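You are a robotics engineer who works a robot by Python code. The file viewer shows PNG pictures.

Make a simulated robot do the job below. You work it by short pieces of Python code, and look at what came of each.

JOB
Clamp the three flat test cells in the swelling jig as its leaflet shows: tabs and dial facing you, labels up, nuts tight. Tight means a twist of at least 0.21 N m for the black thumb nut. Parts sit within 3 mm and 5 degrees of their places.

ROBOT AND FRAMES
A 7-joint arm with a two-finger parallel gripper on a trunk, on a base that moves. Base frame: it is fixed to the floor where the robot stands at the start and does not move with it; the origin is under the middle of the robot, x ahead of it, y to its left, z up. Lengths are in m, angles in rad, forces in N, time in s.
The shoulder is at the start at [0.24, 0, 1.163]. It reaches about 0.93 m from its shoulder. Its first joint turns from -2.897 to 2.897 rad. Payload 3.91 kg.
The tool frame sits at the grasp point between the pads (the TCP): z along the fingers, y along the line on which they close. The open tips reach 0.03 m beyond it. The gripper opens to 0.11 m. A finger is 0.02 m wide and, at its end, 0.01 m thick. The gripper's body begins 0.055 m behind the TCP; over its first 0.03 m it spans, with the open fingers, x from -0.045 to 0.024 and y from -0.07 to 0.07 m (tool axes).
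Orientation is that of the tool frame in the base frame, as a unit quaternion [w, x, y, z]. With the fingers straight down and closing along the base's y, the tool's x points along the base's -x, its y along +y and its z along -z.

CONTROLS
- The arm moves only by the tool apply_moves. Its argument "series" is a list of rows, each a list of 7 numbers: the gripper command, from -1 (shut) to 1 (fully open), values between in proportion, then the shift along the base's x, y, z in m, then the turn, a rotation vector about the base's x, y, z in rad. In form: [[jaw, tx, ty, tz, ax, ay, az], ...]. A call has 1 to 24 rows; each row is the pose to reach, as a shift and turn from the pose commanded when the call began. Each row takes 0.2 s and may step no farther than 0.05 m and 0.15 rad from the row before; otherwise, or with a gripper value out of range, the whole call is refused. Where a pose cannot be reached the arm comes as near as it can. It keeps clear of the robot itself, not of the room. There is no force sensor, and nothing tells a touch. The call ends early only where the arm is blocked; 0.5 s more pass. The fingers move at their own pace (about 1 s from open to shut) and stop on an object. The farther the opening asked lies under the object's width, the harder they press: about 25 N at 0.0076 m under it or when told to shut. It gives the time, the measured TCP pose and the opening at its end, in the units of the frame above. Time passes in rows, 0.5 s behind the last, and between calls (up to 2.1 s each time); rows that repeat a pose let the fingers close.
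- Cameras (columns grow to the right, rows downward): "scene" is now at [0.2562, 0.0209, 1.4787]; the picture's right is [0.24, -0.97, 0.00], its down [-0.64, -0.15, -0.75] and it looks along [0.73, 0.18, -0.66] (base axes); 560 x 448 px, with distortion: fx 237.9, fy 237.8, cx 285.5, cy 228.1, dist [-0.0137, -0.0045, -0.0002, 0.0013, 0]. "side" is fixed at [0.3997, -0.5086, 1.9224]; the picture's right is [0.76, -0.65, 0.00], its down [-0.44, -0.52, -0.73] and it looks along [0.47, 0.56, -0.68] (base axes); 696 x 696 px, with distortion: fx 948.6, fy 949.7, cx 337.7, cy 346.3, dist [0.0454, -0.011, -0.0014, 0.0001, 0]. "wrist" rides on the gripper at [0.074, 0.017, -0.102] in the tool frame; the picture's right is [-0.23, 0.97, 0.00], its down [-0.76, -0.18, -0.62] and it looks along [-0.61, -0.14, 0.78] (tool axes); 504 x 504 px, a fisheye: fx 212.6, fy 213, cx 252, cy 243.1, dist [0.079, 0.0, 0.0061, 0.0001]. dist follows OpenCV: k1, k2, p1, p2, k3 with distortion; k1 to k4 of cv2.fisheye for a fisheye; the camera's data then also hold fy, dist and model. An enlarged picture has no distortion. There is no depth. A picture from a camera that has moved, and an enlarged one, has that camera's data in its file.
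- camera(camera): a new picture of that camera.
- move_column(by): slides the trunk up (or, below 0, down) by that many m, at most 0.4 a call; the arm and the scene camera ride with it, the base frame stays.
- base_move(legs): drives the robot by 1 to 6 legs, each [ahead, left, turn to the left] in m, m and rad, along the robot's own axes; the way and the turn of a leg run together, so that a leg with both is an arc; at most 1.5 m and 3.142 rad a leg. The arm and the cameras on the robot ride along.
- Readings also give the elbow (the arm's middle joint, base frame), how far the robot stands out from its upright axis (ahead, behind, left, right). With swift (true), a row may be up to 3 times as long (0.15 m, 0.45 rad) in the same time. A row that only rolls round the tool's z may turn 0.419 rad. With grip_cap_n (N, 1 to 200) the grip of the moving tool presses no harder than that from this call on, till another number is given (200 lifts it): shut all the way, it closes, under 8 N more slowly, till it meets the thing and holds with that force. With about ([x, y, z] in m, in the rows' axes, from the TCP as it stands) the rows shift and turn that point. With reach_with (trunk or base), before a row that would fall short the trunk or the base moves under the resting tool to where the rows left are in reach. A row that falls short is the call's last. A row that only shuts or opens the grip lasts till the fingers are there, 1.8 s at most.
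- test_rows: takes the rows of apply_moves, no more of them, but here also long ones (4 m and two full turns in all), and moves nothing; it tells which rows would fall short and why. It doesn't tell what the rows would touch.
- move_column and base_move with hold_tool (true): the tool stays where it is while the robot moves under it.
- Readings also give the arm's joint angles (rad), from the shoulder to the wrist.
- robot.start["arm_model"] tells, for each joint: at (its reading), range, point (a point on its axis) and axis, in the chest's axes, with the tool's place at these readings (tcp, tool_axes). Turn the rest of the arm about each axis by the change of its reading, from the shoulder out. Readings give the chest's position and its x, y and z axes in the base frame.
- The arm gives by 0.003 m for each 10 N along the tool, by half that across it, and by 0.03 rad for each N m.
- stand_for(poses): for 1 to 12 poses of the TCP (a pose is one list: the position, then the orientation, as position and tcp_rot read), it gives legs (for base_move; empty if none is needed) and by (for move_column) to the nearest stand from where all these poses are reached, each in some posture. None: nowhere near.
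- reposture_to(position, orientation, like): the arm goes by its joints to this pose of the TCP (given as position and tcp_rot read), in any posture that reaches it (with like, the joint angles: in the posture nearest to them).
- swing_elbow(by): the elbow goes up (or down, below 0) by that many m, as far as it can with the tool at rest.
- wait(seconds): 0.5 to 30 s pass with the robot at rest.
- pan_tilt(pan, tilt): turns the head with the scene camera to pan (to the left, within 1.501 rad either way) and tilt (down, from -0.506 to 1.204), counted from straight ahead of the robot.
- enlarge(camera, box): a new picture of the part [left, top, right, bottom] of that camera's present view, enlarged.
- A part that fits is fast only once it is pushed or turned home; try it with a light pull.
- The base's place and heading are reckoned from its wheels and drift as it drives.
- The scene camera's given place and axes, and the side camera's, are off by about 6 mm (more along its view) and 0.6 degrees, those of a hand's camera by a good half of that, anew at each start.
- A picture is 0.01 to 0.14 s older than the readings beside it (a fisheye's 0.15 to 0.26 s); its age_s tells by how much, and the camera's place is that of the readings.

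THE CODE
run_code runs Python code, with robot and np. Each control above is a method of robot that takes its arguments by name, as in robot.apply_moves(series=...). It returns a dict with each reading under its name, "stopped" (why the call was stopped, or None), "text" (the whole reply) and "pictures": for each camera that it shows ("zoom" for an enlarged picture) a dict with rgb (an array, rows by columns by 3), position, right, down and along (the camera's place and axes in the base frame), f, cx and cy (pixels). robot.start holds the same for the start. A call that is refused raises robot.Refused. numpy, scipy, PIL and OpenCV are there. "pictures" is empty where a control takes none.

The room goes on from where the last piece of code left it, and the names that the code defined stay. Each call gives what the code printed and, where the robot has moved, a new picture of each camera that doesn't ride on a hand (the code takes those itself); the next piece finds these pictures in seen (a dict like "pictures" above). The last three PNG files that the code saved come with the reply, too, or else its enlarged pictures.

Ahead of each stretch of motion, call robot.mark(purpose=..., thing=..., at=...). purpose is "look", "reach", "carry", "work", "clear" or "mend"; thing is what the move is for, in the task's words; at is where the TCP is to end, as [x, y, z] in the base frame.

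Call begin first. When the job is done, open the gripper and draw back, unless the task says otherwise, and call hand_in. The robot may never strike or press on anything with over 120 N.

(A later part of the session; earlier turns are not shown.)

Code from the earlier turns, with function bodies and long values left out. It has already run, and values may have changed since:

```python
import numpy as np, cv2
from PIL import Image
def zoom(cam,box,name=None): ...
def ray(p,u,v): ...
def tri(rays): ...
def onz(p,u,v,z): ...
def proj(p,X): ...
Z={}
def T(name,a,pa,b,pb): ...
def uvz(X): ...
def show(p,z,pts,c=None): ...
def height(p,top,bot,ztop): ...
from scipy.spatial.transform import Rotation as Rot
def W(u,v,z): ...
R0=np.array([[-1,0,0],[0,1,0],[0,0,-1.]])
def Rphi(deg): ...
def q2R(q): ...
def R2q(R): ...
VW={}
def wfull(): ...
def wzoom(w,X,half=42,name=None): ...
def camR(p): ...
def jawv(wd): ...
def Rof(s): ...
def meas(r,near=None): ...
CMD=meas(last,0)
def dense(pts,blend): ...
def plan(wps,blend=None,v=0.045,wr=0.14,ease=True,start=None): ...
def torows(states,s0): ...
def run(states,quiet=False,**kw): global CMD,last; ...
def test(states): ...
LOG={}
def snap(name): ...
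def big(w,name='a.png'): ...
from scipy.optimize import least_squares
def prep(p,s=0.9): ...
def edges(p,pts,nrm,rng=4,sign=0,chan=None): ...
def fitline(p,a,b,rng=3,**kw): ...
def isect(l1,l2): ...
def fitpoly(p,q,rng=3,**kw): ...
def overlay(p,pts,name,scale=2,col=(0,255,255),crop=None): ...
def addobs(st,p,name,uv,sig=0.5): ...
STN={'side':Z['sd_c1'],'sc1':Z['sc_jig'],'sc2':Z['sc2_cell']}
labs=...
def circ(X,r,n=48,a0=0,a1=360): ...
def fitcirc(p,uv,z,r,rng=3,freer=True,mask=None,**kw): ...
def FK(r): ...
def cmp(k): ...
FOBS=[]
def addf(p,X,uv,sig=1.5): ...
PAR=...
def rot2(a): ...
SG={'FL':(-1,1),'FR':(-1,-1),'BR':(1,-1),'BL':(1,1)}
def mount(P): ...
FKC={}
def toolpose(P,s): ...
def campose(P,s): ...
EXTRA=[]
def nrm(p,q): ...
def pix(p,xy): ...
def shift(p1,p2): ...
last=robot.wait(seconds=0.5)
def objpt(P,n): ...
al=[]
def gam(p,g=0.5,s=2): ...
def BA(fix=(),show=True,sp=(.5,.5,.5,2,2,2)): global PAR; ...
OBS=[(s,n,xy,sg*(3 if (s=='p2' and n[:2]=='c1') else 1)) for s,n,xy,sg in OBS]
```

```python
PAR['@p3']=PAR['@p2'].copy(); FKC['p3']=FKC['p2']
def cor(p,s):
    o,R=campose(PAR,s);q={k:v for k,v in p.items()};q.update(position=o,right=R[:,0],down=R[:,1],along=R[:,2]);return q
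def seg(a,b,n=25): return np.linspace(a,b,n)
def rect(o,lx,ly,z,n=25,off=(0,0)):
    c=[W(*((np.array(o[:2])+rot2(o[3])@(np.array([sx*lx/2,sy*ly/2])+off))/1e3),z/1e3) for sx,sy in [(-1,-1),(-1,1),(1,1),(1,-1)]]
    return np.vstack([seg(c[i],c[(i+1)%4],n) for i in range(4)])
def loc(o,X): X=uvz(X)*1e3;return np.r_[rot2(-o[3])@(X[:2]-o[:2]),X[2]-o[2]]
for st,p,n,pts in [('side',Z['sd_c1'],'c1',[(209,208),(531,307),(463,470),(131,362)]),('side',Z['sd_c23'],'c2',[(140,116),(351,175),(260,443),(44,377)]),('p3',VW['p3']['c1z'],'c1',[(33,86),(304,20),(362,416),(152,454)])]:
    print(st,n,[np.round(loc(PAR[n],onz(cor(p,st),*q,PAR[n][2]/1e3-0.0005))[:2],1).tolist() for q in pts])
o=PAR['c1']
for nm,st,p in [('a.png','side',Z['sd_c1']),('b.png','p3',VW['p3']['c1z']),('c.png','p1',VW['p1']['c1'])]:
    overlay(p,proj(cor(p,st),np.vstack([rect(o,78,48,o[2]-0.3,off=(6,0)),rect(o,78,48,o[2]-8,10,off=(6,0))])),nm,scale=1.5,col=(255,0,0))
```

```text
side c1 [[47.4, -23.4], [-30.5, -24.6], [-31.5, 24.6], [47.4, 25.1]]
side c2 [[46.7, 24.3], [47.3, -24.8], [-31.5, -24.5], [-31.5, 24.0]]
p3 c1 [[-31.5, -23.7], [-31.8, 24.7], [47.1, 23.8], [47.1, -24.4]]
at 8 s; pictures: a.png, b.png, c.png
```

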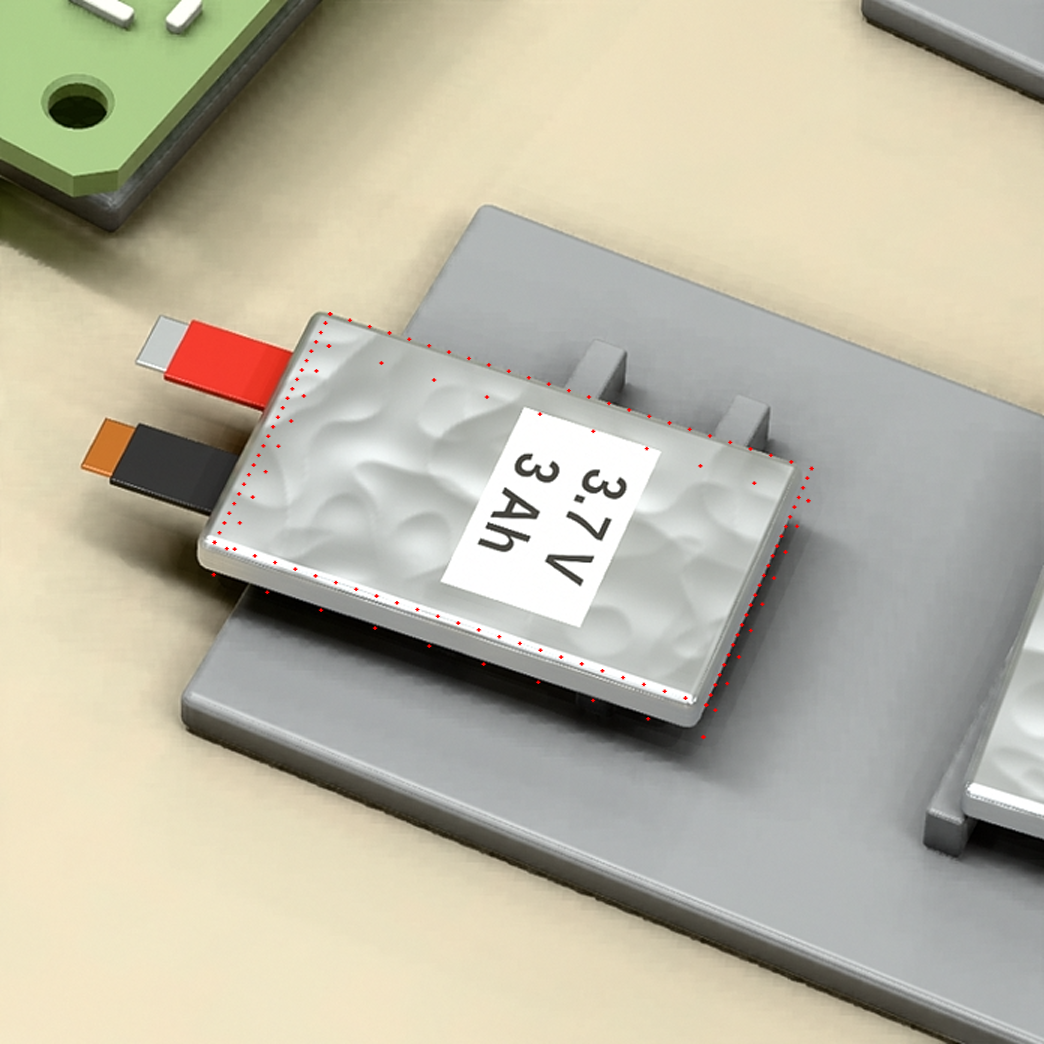

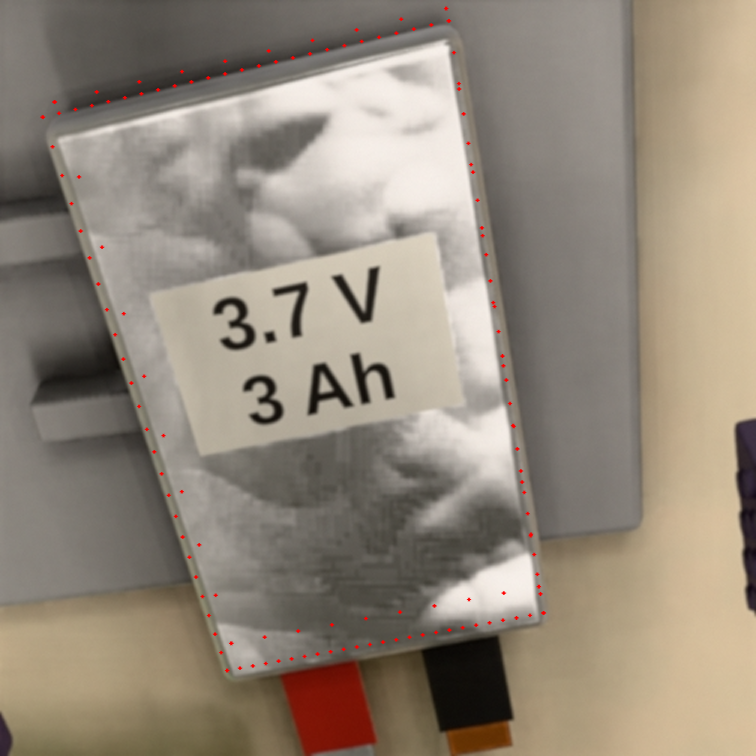

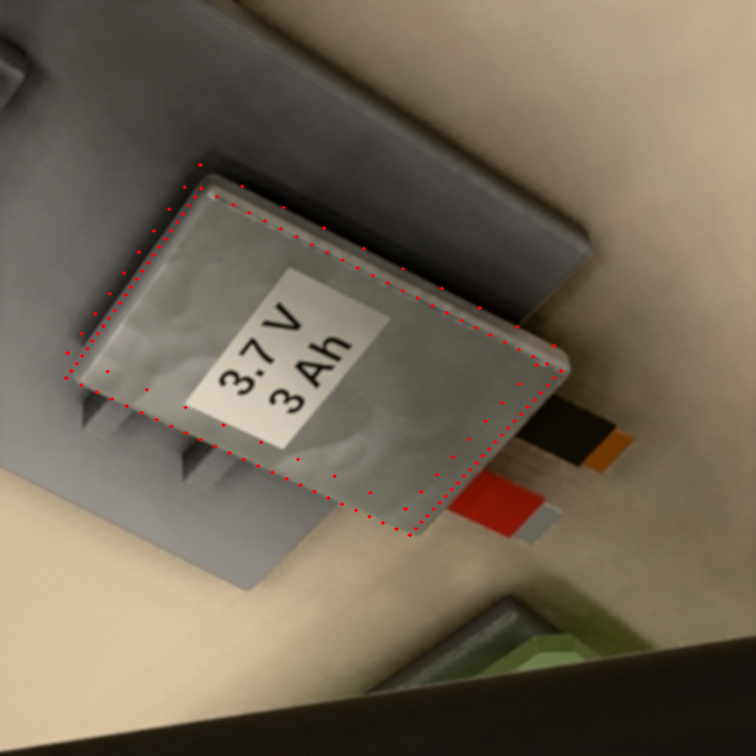

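```python
robot.mark(purpose='reach',thing='first test cell',at=W(0.9705,-0.2044,0.929).tolist())
run(plan([[0.9705,-0.2044,0.96,100.8,0,0,0.07],[0.9705,-0.2044,0.929,100.8,0,0,0.07]],[0.01],v=0.025))
w=snap('p4'); PAR['@p4']=np.zeros(6); cmp('p4')
VW['p4']['c1']=wzoom(w,W(0.9705,-0.203,0.903),75,'a.png')
VW['p4']['c1z']=wzoom(w,W(0.972,-0.209,0.903),42)
VW['p4']['g1']=wzoom(w,W(1.0,-0.107,0.907),42,'b.png')
zoom('side',[338,435,454,551],'c.png');
```

```text
t 8.9 meas [  0.9699  -0.2051   0.9277 100.8444   0.0906   0.2397   0.0698] 
  err mm [-0.6 -0.7 -1.3] deg [0.04 0.09 0.24] q [-0.845, 1.66, 1.702, 2.231, 1.576, 1.415, -0.014]
p4 fk [-0.1 -0.5 -0.8] [1.5 4.7 2.7] | tcp [-0.6 -0.7 -1.3] [1.6 4.2 0.8] | cam [ 1.8 -0.3 -0.6] [-0.2  6.3  2.2] |
at 9 s; pictures: scene, side, a.png, b.png, c.png
```

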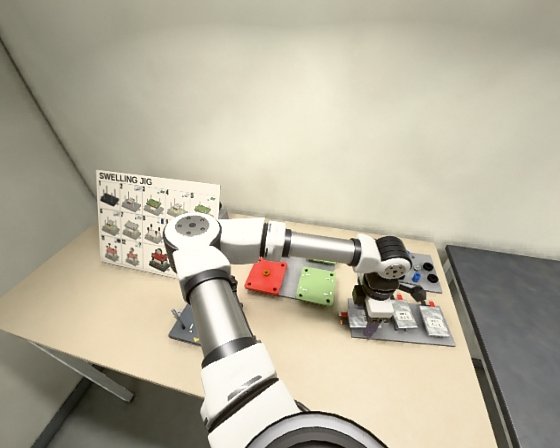

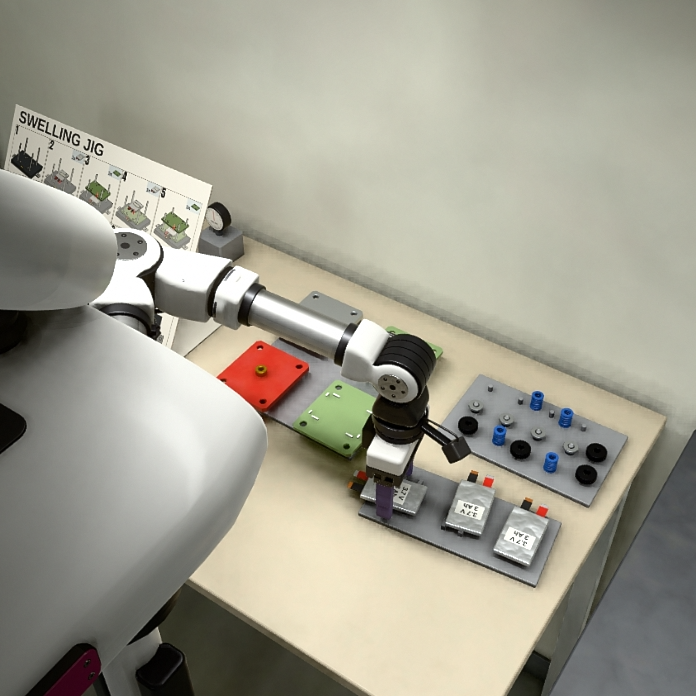

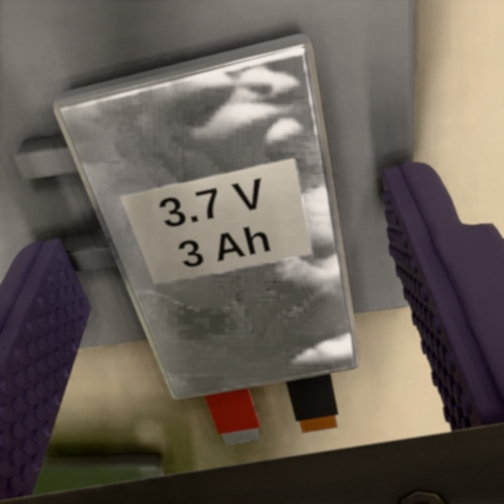

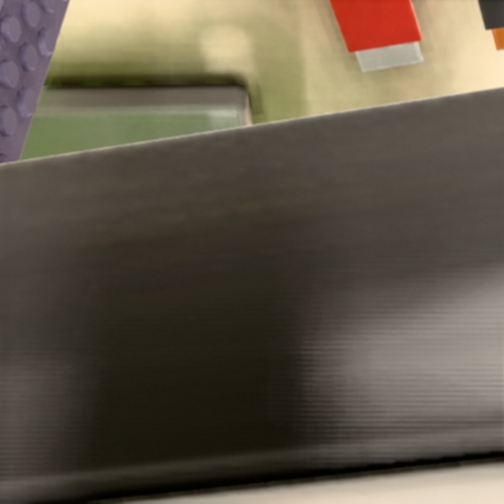

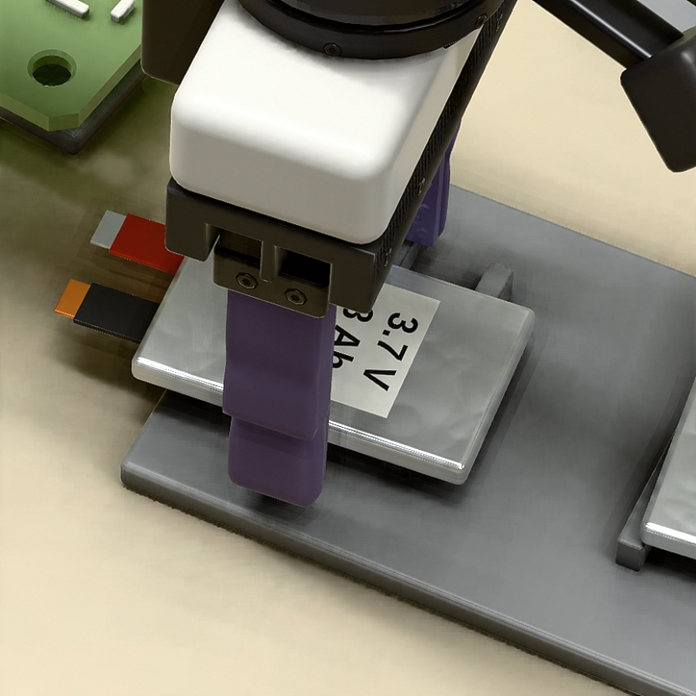

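```python
p=VW['p4']['c1z']; pa=VW['p4']['c1']
f=fitpoly(p,pix(p,nrm(pa,[(122,196),(295,157),(312,252),(155,283)])),3)
for i in range(4): addobs('p4',p,'c1L%d'%i,f[i],1.2)
overlay(p,f,'a.png',col=(255,0,0),scale=1.5)
BA(show=['mount','c1','@p0','@p1','@p2','@p4','fing'])
def cellc(o): q=o.copy();q[:2]+=rot2(o[3])@[8,0];return q
def intool(s,X): p,R=toolpose(PAR,s);return (R.T@(X-p))*1e3
print('cell top centre in tool',intool('p4',W(*cellc(PAR['c1'])[:3])/1e3))
p=zoom('side',[338,435,454,551]);tp,tR=toolpose(PAR,'p4')
pts=[tp+tR@np.array(x)/1e3 for x in list(seg([10,45,30],[-10,45,30],8))+list(seg([10,35,30],[-10,35,30],8))+list(seg([10,-35,30],[-10,-35,30],8))+list(seg([10,-35,30],[10,-35,0],8))]
overlay(p,proj(cor(p,'side'),np.array(pts)),'b.png',1.5);
```

```text
mount [-4.18  2.95  4.48  0.01 -1.31 -2.26] +- [0.5 0.4 0.9 1.8 1.9 1.5]
fing [ 9.7  29.87  0.58] +- [0.1 0.5 0.3]
c1 [ 971.75 -209.82  901.92  101.08   -0.04    0.15] +- [0.3 0.5 1.  0.2 0.4 0.3]
@p0 [ 0.11  0.01  0.06 -0.2  -1.17  3.18] +- [0.5 0.4 0.5 1.6 1.7 1.3]
@p1 [  0.44  -2.07   0.43  -0.47   0.44 -10.41] +- [0.4 0.4 0.4 1.6 1.7 1.4]
@p2 [-0.55  0.45 -0.71 -0.87  0.16  4.07] +- [0.3 0.3 0.4 1.8 1.9 1.6]
@p4 [-0.05  1.54  0.24  0.56 -0.14  0.89] +- [0.3 0.3 0.4 2.  2.  1.8]
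cost 77.5 rms 0.5610548674816324 bad [] fing [ 0.9 -0.5  0.1 -1.6 -0.   0.1 -0.6 -0.5 -0.5 -0.2  0.4  0.2  0.6  0.8]
cell top centre in tool [-1.4134  0.2093 26.564 ]
at 9 s; pictures: a.png, b.png
```

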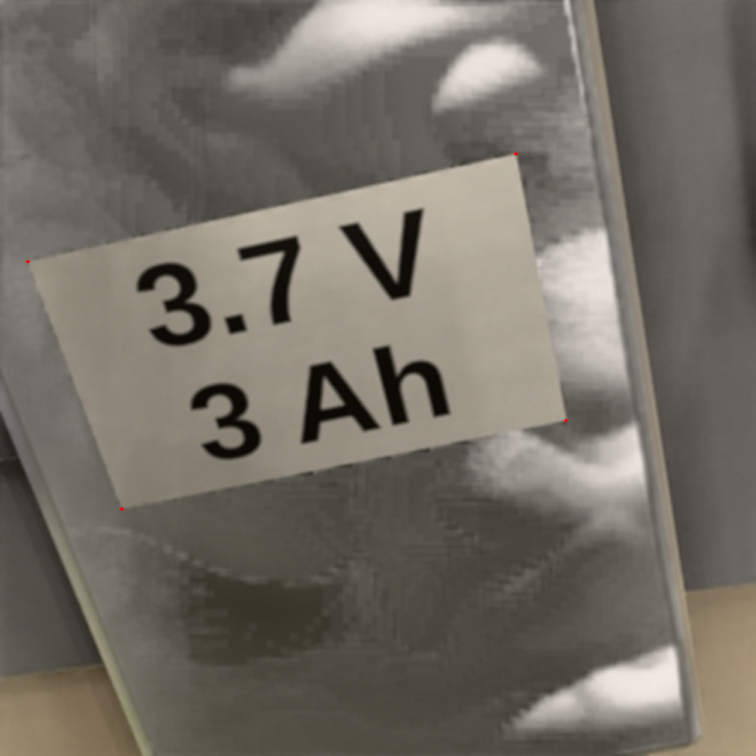

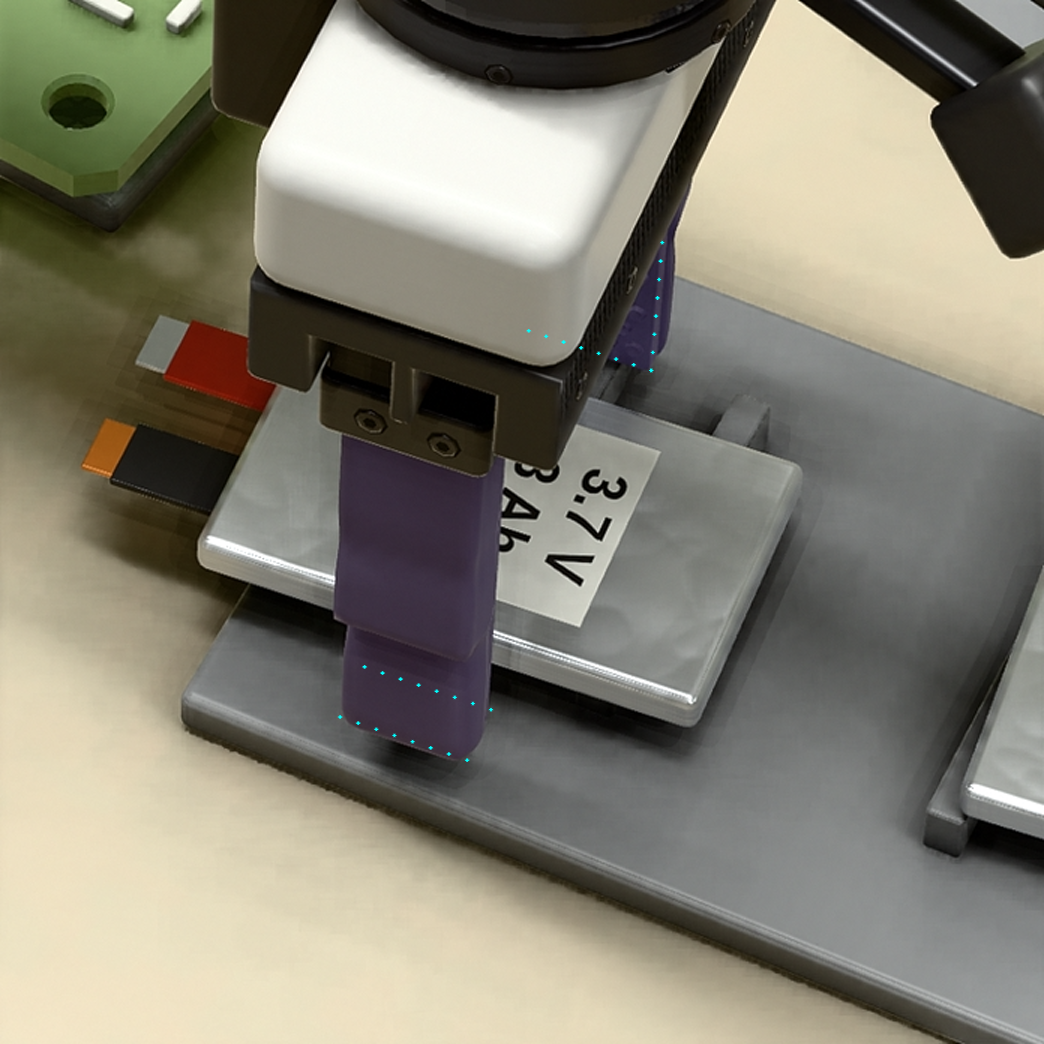

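```python
s=np.array([0.9703,-0.2032,0.9262,100.8,0,0,0.066]); s2=s.copy(); s2[6]=0
run([s,s2],grip_cap_n=15)
w=snap('p5')
VW['p5']['c1']=wzoom(w,W(0.9705,-0.203,0.903),75,'a.png'); VW['p5']['c1z']=wzoom(w,W(0.972,-0.209,0.903),42)
cmp('p5')
```

```text
t 10.4 meas [  0.9706  -0.2032   0.9281 100.8444  -0.0129  -0.3239   0.0494] 
  err mm [ 0.3 -0.   1.9] deg [ 0.04 -0.01 -0.32] q [-0.853, 1.648, 1.702, 2.239, 1.595, 1.419, -0.016]
p5 fk [-0.5 -0.2 -0.1] [-0.5 -4.   1.7] | tcp [ 0.3 -0.   1.9] [-0.2 -5.7  0.8] | cam [0.4 2.5 1. ] [-0.7 -3.2  3. ] |
at 10 s; pictures: scene, side, a.png
```

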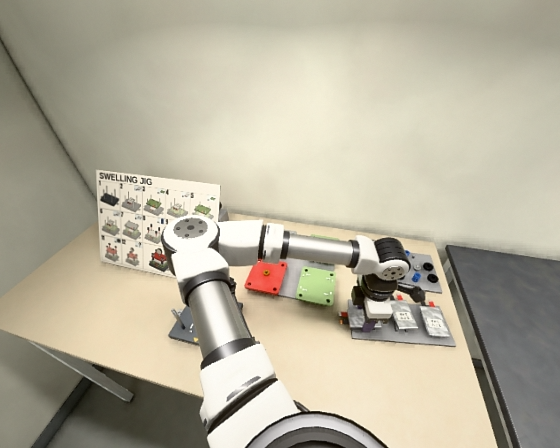

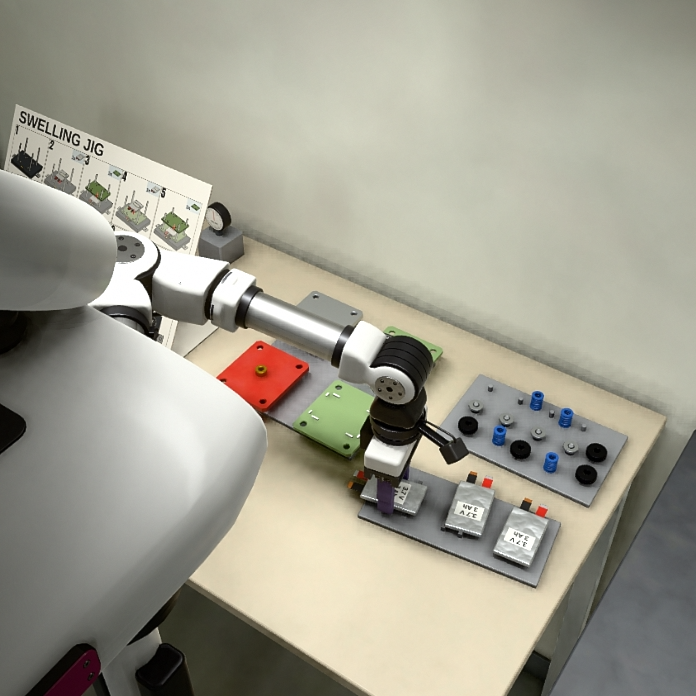

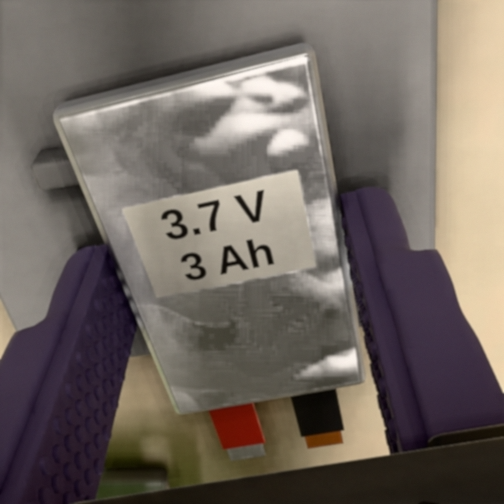

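```python
def toolcam(p):
    # picture with its camera expressed in a level hand frame (x=-tool x, y=tool y, z up, origin TCP)
    t,Rm=mount(PAR);q=dict(p);R=R0@Rm;q.update(position=R0@t,right=R[:,0],down=R[:,1],along=R[:,2]);return q
def pnp4(p,L,uv,x0,tilt=False):
    L=np.array(L,float)
    def pts(x):
        R=Rot.from_euler('z',x[3],degrees=True).as_matrix()
        if tilt: R=Rot.from_rotvec(np.radians([x[4],x[5],0])).as_matrix()@R
        return (L@R.T+x[:3])/1e3
    s=least_squares(lambda x:(proj(p,pts(x))-uv).ravel(),np.r_[x0,[0,0] if tilt else []]);return s.x,np.abs(s.fun).max()
LABL=np.array([(-19,-18,0),(-19,18,0),(3,18,0),(3,-18,0)],float)
p=VW['p5']['c1z']; pa=VW['p5']['c1']
f=fitpoly(p,pix(p,nrm(pa,[(123,208),(299,169),(316,266),(157,297)])),3)
print(pnp4(toolcam(p),LABL,f,[0,0,-24,0]),pnp4(toolcam(p),LABL,f,[0,0,-24,0],True))
def up(s,dz=0,**k):
    s=np.array(s,float);s[2]+=dz
    for a,b in k.items(): s[{'u':0,'v':1,'z':2,'ph':3,'w':6}[a]]=b
    return s
tgt=np.array([0.8835,0.196,1.035,179.5,0,0,0])
st=plan([up(CMD,0.05),[0.91,0.06,1.04,160,0,0,0],tgt],[0.035,0.1]);test(st)
```

```text
(array([ -0.5587,  -0.1474, -23.659 ,  -0.0948]), np.float64(0.3634550662624889)) (array([ -0.5557,  -0.1471, -23.6469,  -0.0562,   0.1   ,  -0.1402]), np.float64(0.3275127906395596))
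13 every row is in reach
at 10 s; pictures: scene, side
```

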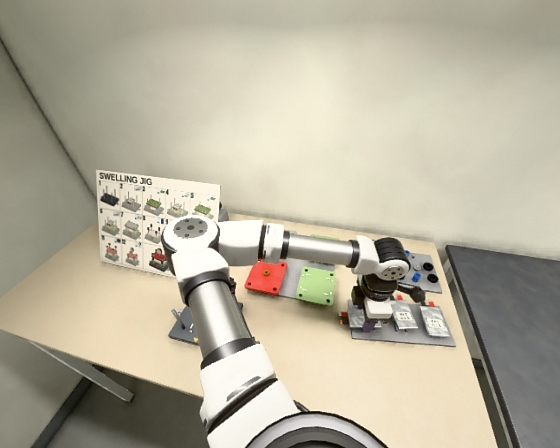

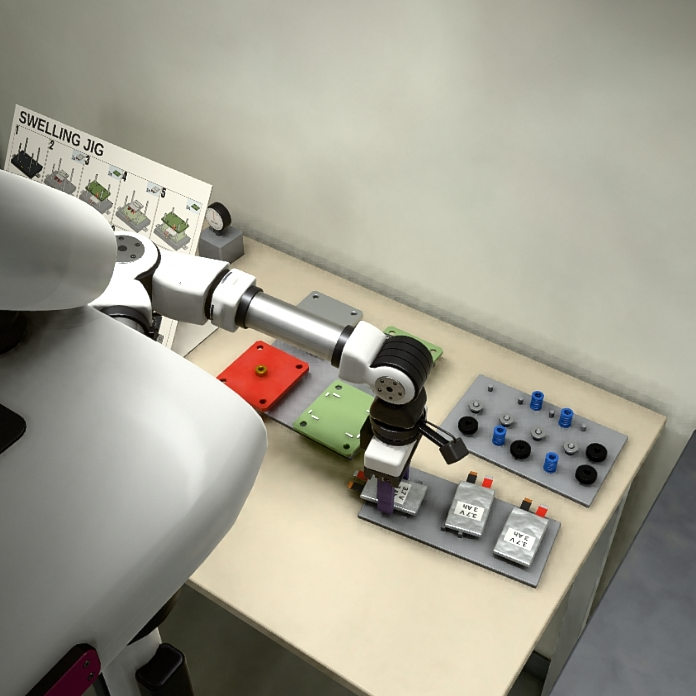

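```python
robot.mark(purpose='carry',thing='first test cell',at=W(0.8835,0.196,0.927).tolist())
run(st)
w=snap('p6');big(w);cmp('p6');print(last['text'])
```

```text
t 13.4 meas [  0.883    0.1959   1.034  179.5319   0.0158   0.1134   0.0493] 
  err mm [-0.5 -0.1 -1. ] deg [0.03 0.02 0.11] q [-1.918, 1.754, 1.457, 2.119, 1.356, 1.573, -0.215]
p6 fk [-1.5  0.4 -0.7] [ 1.   1.6 -1.3] | tcp [-0.5 -0.1 -1. ] [0.3 2.  0.6] | cam [-0.6  1.5 -1.7] [1.2 1.7 0.8] |
time: 13.4
position: [0.7993, 0.4234, 1.034]
tcp_rot: [0.0, 0.992, 0.13, -0.001]
gripper_width: 0.0493
joint angles: [-1.918, 1.754, 1.457, 2.119, 1.356, 1.573, -0.215]
elbow: [0.4406, 0.3699, 1.2335]
joints allow a turn about the tool's z of: [3.142, -2.094]
trunk travel left (down, up): [-0.678, 0.005]
robot x, y, heading: [0.3818, 0.0005, 0.259]
stands out: [0.613, 0.34, 0.408, 0.34]
chest position: [0.5151, 0.037, 1.1621]
chest axes: [[0.9676, 0.2526, 0.0], [-0.2526, 0.9676, 0.0], [0.0, 0.0, 1.0]]
head pan, tilt: [0.237, 0.717]
at 13 s; pictures: scene, side, a.png
```

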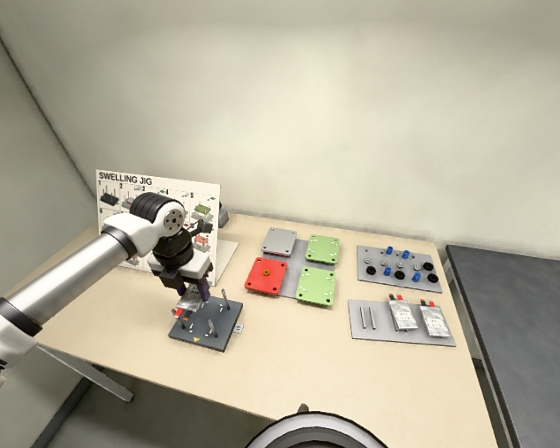

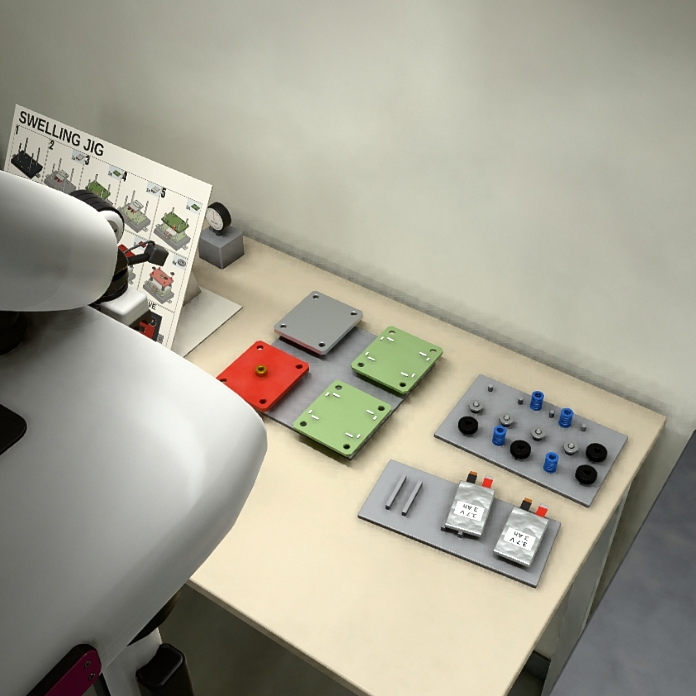

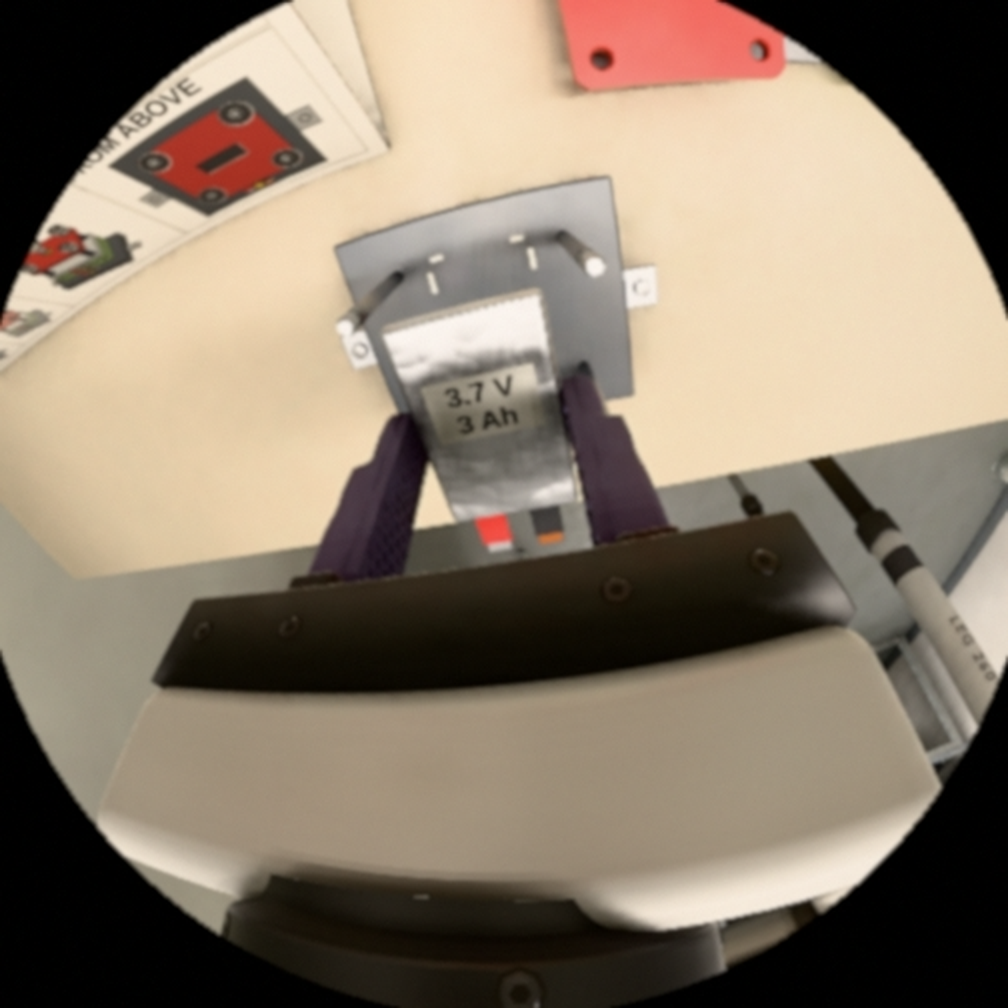

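```python
VW['p6']['L']=zoom('wrist',[152,105,236,189],'a.png');VW['p6']['R']=zoom('wrist',[240,80,324,164],'b.png')
VW['p6']['red']=zoom('wrist',[285,0,400,70],'c.png')
VW['p6']['c1z']=zoom('wrist',[198,160,282,244])
```

```text
at 13 s; pictures: a.png, b.png, c.png
```

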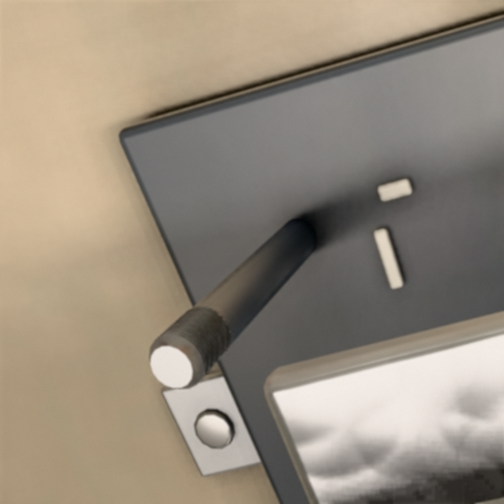

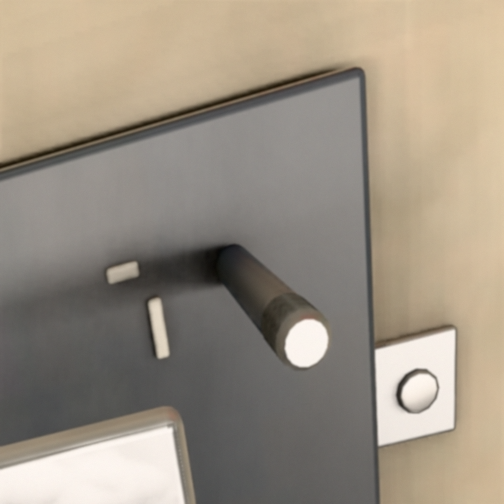

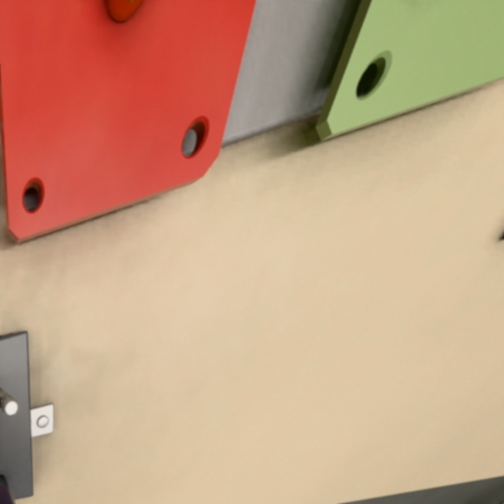

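```python
from scipy import ndimage as ndi
def blob(p,uv,R=30,frac=0.6,ch=None):
    g=prep(p,0.9);g=g.mean(0) if ch is None else g[ch]
    u0,v0=int(round(uv[0])),int(round(uv[1]));a,b=max(v0-R,0),max(u0-R,0);sub=g[a:v0+R+1,b:u0+R+1]
    pk=np.median(g[v0-1:v0+2,u0-1:u0+2]);bg=np.median(sub);m=sub>bg+(pk-bg)*frac
    lab,_=ndi.label(m);m=lab==lab[v0-a,u0-b];yy,xx=np.nonzero(m);return np.array([xx.mean()+b,yy.mean()+a])
PAR['guide']=np.array([42.,21.5,29.7,27.,85.]);PAR['@p6']=np.zeros(6)
def objpt(P,n):
    if n in P: return W(*P[n][:3])/1e3
    dz=0
    if n[:3]=='rod': o=P['jig'];l=np.array(SG[n[3:]])*[38,45]
    elif n[:3] in('jgs','jgl'): o=P['jig'];l=np.array(SG[n[3:]])*(P['guide'][:2] if n[2]=='s' else P['guide'][2:4]);dz=-P['guide'][4]
    elif n[2]=='L' and n[0]=='c': o=P[n[:2]];l=np.array([(-1,-1),(-1,1),(1,1),(1,-1)][int(n[3])])*P['lab']/2;dz=np.radians(o[4:6])@l
    else: o=P[n[:-2]];l=np.array(SG[n[-2:]])*[45,38]
    q=o[:2]+rot2(o[3])@l;return W(q[0],q[1],o[2]+dz)/1e3
for st,p,d in [('side',Z['sd_j6'],{'jglFL':(206,474),'jgsFL':(187,515),'jgsFR':(316,590),'jglBL':(377,330),'jgsBL':(427,311),'jgsBR':(555,380),'jglBR':(539,420)}),
 ('sc2',Z['sc2_jig'],{'jglFL':(189,296),'jgsFL':(185,327),'jgsFR':(276,349),'jglBL':(255,177),'jgsBL':(279,157),'jgsBR':(362,175),'jglBR':(362,201)}),
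 ('p6',VW['p6']['L'],{'jgsBL':(395,190),'jglBL':(389,259)}),('p6',VW['p6']['R'],{'jgsBR':(123,272),'jglBR':(158,328)})]:
    for n,uv in d.items():
        c=blob(p,uv,36,0.7 if st!='p6' else 0.55);print(st,n,np.round(c-uv,1));addobs(st,p,n,c,0.8)
for p,n,uv in [(VW['p6']['L'],'rodBL',(172,367)),(VW['p6']['R'],'rodBR',(306,343))]:
    c,rr,e,pts=fitcirc(cor(p,'p6'),uv,0.983,0.003,3,sign=-1);print(n,c-uv,rr,e);addobs('p6',p,n,c,0.5)
p=VW['p6']['red'];al=[]
for n,uv in {'redFL':(33,196),'redFR':(194,137),'g1FL':(374,75)}.items():
    c,rr,e,pts=fitcirc(cor(p,'p6'),uv,0.909,0.0057,1.5,freer=False);print(n,c-uv,rr,e);addobs('p6',p,n,c,0.8);al+=list(pts)
overlay(p,al,'a.png')
BA()
```

```text
side jglFL [-0.4 -0.4]
side jgsFL [-0.6 -1.3]
side jgsFR [-0.6 -1.4]
side jglBL [-0.6 -0.8]
side jgsBL [ 0.  -1.5]
side jgsBR [-0.6 -1.1]
side jglBR [-1.  -1.6]
sc2 jglFL [-1.   0.6]
sc2 jgsFL [-0.1 -0.9]
sc2 jgsFR [-0.2  0. ]
sc2 jglBL [ 0.  -0.6]
sc2 jgsBL [-0.2 -0.8]
sc2 jgsBR [-0.6 -0.5]
sc2 jglBR [-0.3 -0.5]
p6 jgsBL [-0.4 -0.4]
p6 jglBL [-1.1 -0.8]
p6 jgsBR [-1.  -0.4]
p6 jglBR [0.8 0.2]
rodBL [-0.8647 -0.1207] 0.0030267119574884974 0.1167592974663659
rodBR [0.0414 0.069 ] 0.003048248253566552 0.12634597996697353
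redFL [-0.4955 -0.9754] 0.0057 0.31248284122228126
redFR [0.6894 0.1156] 0.0057 0.2129730886085118
g1FL [-0.4757  0.6929] 0.0057 0.18025269204023275
mount [-4.    2.97  4.81  0.37 -3.43 -2.41] +- [0.4 0.3 0.8 1.4 1.4 1.3]
lab [22.08 36.09] +- [0.1 0.1]
fing [ 9.7  29.87  0.52] +- [0.1 0.5 0.3]
jig [883.1  196.46 983.82  -0.56] +- [0.5 0.4 0.9 0.1]
g1 [1042.83  -69.43  906.71   -0.74] +- [0.3 0.5 0.9 0.1]
g2 [1192.45  -71.5   907.15   -0.77] +- [0.7 0.7 1.1 0.2]
red [1044.93   80.56  909.53   -0.77] +- [0.5 0.5 0.9 0.1]
gy [1194.7    78.44  910.12   -0.7 ] +- [0.7 0.7 1.  0.2]
c1 [ 971.9  -209.37  901.97  101.1     0.04    0.13] +- [0.3 0.4 0.9 0.2 0.4 0.3]
c2 [ 998.85 -301.85  901.97   12.83   -0.      0.13] +- [0.4 0.4 1.  0.2 0.5 0.3]
c3 [ 995.76 -376.74  900.7     6.02    0.2     0.07] +- [0.6 0.4 1.1 0.2 0.5 0.4]
@side [ 3.54  4.03 -2.23 -0.22  2.07 -7.36] +- [1.4 1.3 1.6 1.1 0.9 1.5]
@sc1 [ 7.69  4.7   1.92  6.82  5.11 -8.19] +- [1.2 2.4 2.1 2.3 1.8 2.2]
@sc2 [ 1.87  4.31 -1.46  5.97  3.4   1.75] +- [0.8 1.3 1.1 1.7 1.2 1.6]
@p0 [-0.1   0.01  0.05  0.47  0.26  3.29] +- [0.5 0.4 0.5 1.4 1.6 1.1]
@p1 [  0.33  -2.09   0.53  -0.47   0.75 -10.12] +- [0.4 0.4 0.4 1.5 1.6 1.3]
@p2 [-0.46  0.67 -0.38 -0.7  -0.15  4.47] +- [0.3 0.3 0.3 1.7 1.9 1.5]
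@p3 [ 0.  0.  0.  0. -0.  0.] +- [0.5 0.5 0.5 2.  2.  2. ]
@p4 [-0.01  1.9   0.5   0.71 -0.2   0.94] +- [0.3 0.3 0.4 2.  2.  1.8]
guide [42.2  21.43 29.96 27.18 86.44] +- [0.1 0.1 0.1 0.1 0.2]
@p6 [ 0.18 -0.54 -0.69  0.47  1.74 -0.34] +- [0.4 0.4 0.4 1.4 1.5 1.3]
cost 85.9 rms 0.5395193615731535 bad [] fing [ 1.  -0.4  0.1 -1.6 -0.2  0.1 -0.6 -0.5 -0.5 -0.1  0.4  0.1  0.6  0.7]
at 13 s; pictures: a.png
```

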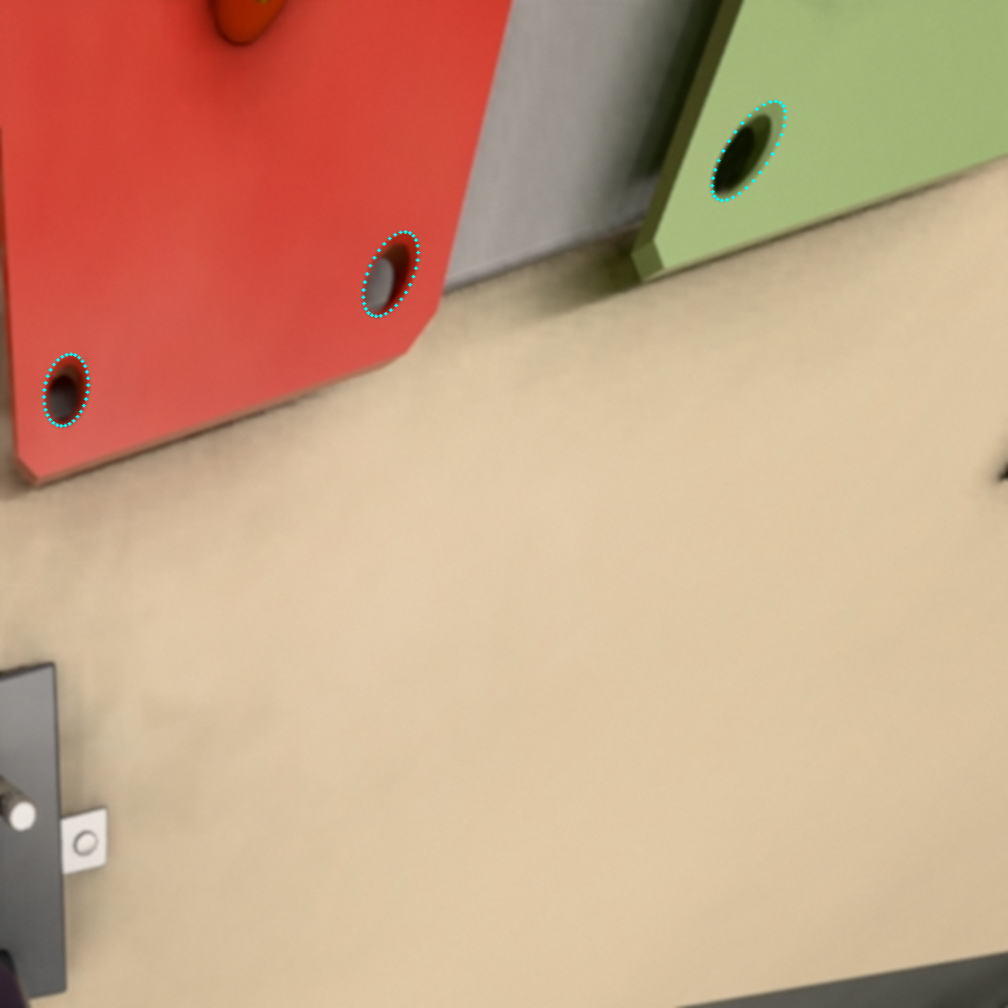

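```python
CH=np.mean([LOG[k]['r']['chest position'] for k in LOG],0);print(CH,np.std([LOG[k]['r']['chest position'] for k in LOG],0))
CA=Rot.from_euler('z',0.2554).as_matrix()
FK_raw=FK
def FK(r):
    q=dict(r);q['chest position']=[CH[0],CH[1],CH[2] if abs(r['chest position'][2]-CH[2])<0.002 else r['chest position'][2]];q['chest axes']=CA.T;return FK_raw(q)
FKC.clear();BA(show=['mount','jig','@p6','@p4','@p2','@p1','@p0'])
def actual(s):
    p,R=toolpose(PAR,s);return meas({'position':p,'tcp_rot':R2q(R),'gripper_width':0},LOG[s]['cmd'][3])
def off(s): d=actual(s)-LOG[s]['cmd'];d[6]=0;return d
for s in ['p2','p4','p6']: print(s,np.round(off(s)[:3]*1e3,2),off(s)[3:6])
d=off('p6');J=PAR['jig']
t=np.array([J[0]/1e3-0.00056,J[1]/1e3-0.00015,J[2]/1e3-0.0888+0.0315+0.006,180+J[3]+0.1,0,0,0]);t[:4]-=d[:4];print(t)
run(plan([up(t,0.085),t],[0.01],v=0.03))
w=snap('p7');PAR['@p7']=np.zeros(6);cmp('p7')
VW['p7']['all']=zoom('wrist',[165,115,325,275],'a.png')
VW['p7']['L']=zoom('wrist',[150,120,234,204],'b.png');VW['p7']['R']=zoom('wrist',[230,100,314,184],'c.png')
```

```text
[0.5152 0.0374 1.1625] [0.0001 0.0009 0.0003]
mount [-3.81  3.07  4.58  0.56 -3.85 -2.17] +- [0.4 0.3 0.8 1.4 1.4 1.3]
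jig [883.24 196.56 984.29  -0.6 ] +- [0.5 0.4 0.9 0.1]
@p0 [-0.21  0.33 -0.12  0.56  1.23  3.1 ] +- [0.5 0.4 0.5 1.4 1.6 1.1]
@p1 [ 0.34 -1.7   0.66  0.64  0.68 -9.77] +- [0.4 0.4 0.4 1.5 1.6 1.3]
@p2 [-0.38  1.21 -0.16  0.05 -0.3   4.46] +- [0.3 0.3 0.3 1.7 1.9 1.5]
@p4 [ 0.17  0.94  0.45  0.42 -0.33  0.94] +- [0.3 0.3 0.4 2.  2.  1.8]
@p6 [ 0.03 -0.82 -0.84  0.26  1.31 -0.68] +- [0.4 0.4 0.4 1.4 1.5 1.3]
cost 79.2 rms 0.5377205873297739 bad [] fing [ 0.8 -0.4  0.  -1.6 -0.1  0.1 -0.6 -0.5 -0.6 -0.1  0.2  0.2  0.5  0.7]
p2 [-0.18  2.4  -2.33] [0.3518 0.0988 0.1901]
p4 [ 0.5   1.61 -0.63] [0.2034 0.1052 0.2427]
p6 [-1.46 -0.02 -1.17] [-0.1097  0.0921  0.1596]
[  0.8841   0.1964   0.9342 179.6102   0.       0.       0.    ]
t 14.8 meas [  0.8838   0.1969   0.9331 179.4184   0.1294   0.0975   0.0493] 
  err mm [-0.3  0.4 -1.1] deg [-0.19  0.13  0.1 ] q [-1.899, 1.627, 1.672, 2.136, 1.58, 1.457, -0.239]
p7 fk [-0.5  1.5 -1.7] [ 3.   0.9 -2.5] | tcp [-0.3  0.4 -1.1] [ 2.3  1.7 -3.3] | cam [-1.3  2.6 -1.9] [ 1.8  0.9 -1.6] |
at 15 s; pictures: scene, side, a.png, b.png, c.png
```

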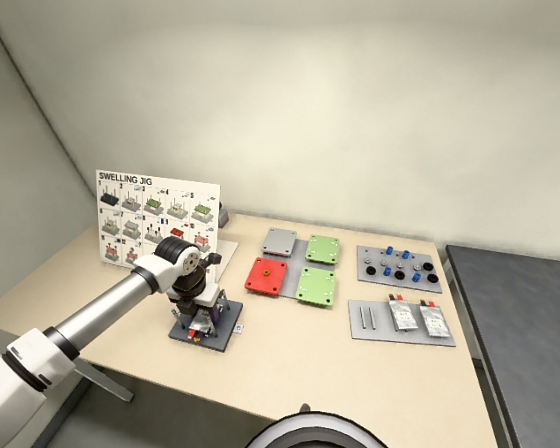

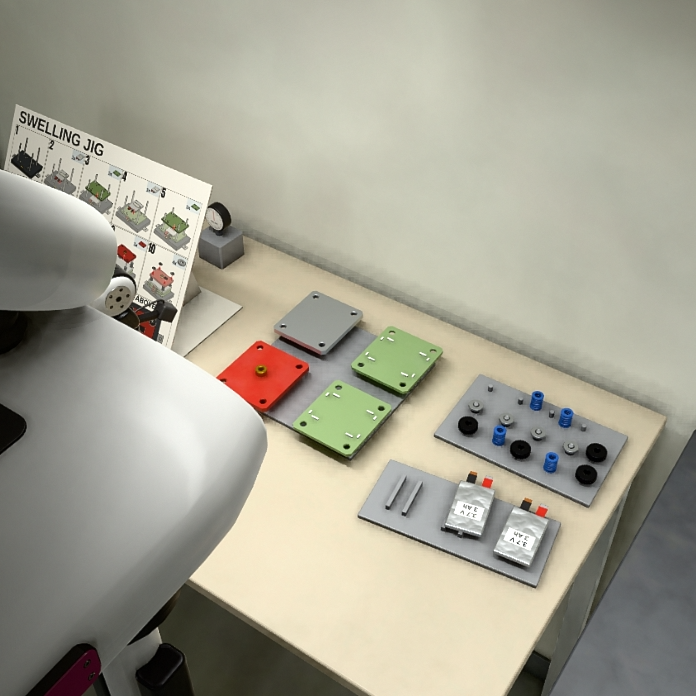

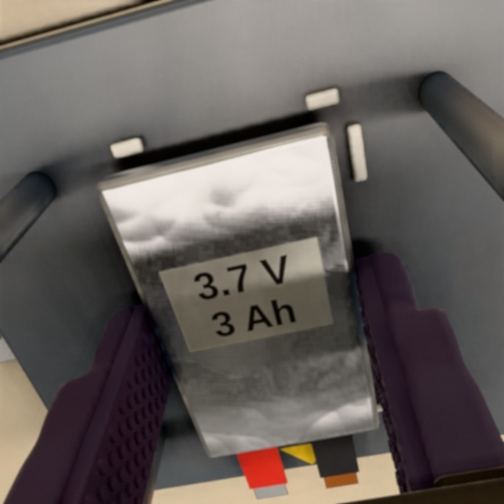

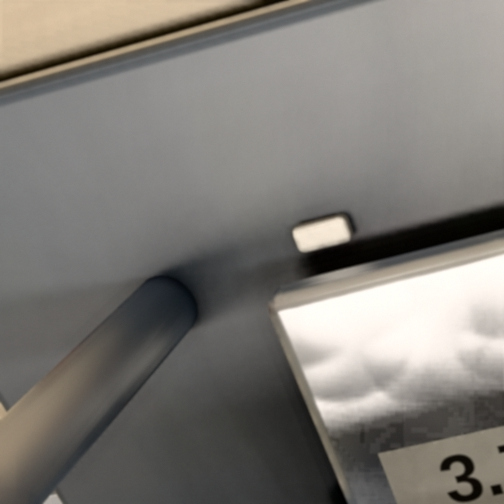

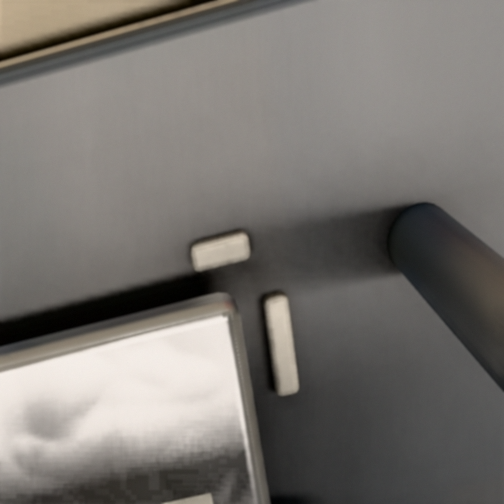

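```python
def wcor(s,p=None): return cor(VW[s]['full'] if p is None else p,s)
def wz(s,X,half=42,name=None): return wzoom(wcor(s),X,half,name)
def obs_guides(s,names,frac=0.55):
    for n in names:
        X=objpt(PAR,n);p=wz(s,X);uv=proj(cor(p,s),X)[0];c=blob(p,uv,60,frac);print(n,np.round(c-uv,1));addobs(s,p,n,c,1.0)
def obs_rods(s,names,save=None,rng=6):
    ims=[]
    for n in names:
        X=objpt(PAR,n);p=wz(s,X,30);q=cor(p,s);uv=proj(q,X)[0]
        c,rr,e,pts=fitcirc(q,uv,X[2],0.003,rng);ok=abs(rr-0.003)<0.0002 and e<0.5
        print(n,np.round(c-uv,1),round(rr*1e3,2),round(e,2),ok)
        if ok: addobs(s,p,n,c,0.7)
        ims.append(overlay(p,pts,None,1))
    if save: Image.fromarray(np.hstack(ims)).save(save)
obs_guides('p7',['jgsBL','jgsBR','jglBR']);obs_rods('p7',['rodBL','rodBR'],'a.png',12)
BA(show=['mount','jig','@p6','@p7'])
def inhand(s,X): return R0@intool(s,X)
def jig_in_hand(s):
    J=PAR['jig'];return np.r_[inhand(s,W(J[0],J[1],J[2]-88.8)/1e3),J[3]-actual(s)[3]]
print('seat in hand',jig_in_hand('p7'),off('p7'))
pa=VW['p7']['all'];p=zoom('wrist',[198,160,282,244])
f=fitpoly(p,proj(toolcam(p),(LABL+[-0.56,-0.15,-23.66])/1e3),4);print(pnp4(toolcam(p),LABL,f,[0,0,-24,0]))
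zoom('scene',[160,275,255,351],'b.png');
```

```text
jgsBL [21.5  1.4]
jgsBR [ 2.6 11.8]
jglBR [  6.9 -17.2]
rodBL [0.3 2.5] 2.95 0.06 True
rodBR [ 1.8 -5.4] 2.99 0.04 True
mount [-3.98  3.45  4.58  2.68 -2.8  -0.94] +- [0.4 0.3 0.8 1.2 1.3 1.3]
jig [883.15 196.35 984.3   -0.52] +- [0.5 0.4 0.9 0.1]
@p6 [ 0.01 -1.   -0.83 -1.33  1.75  1.26] +- [0.3 0.3 0.3 1.4 1.3 1.2]
@p7 [-0.12  0.25 -0.23  3.84 -0.91 -5.1 ] +- [0.3 0.3 0.3 1.5 1.4 1.4]
cost 173.3 rms 0.9399041777907406 bad [('p7', 'jgsBL', [-7.9, 0.6]), ('p7', 'jgsBR', [-0.9, -6.3]), ('p7', 'jglBR', [-2.3, 7.2])] fing [ 0.9 -0.5  0.1 -1.6 -0.   0.2 -0.5 -0.6 -0.7 -0.2  0.1  0.3  0.5  0.7]
seat in hand [   0.4948    2.0784  -36.7054 -179.6965] [-0.0005  0.0017 -0.0019 -0.4355  0.368  -0.0576  0.    ]
(array([ -0.7111,  -0.0414, -23.5408,  -0.0533]), np.float64(0.21819159894900508))
at 15 s; pictures: a.png, b.png
```

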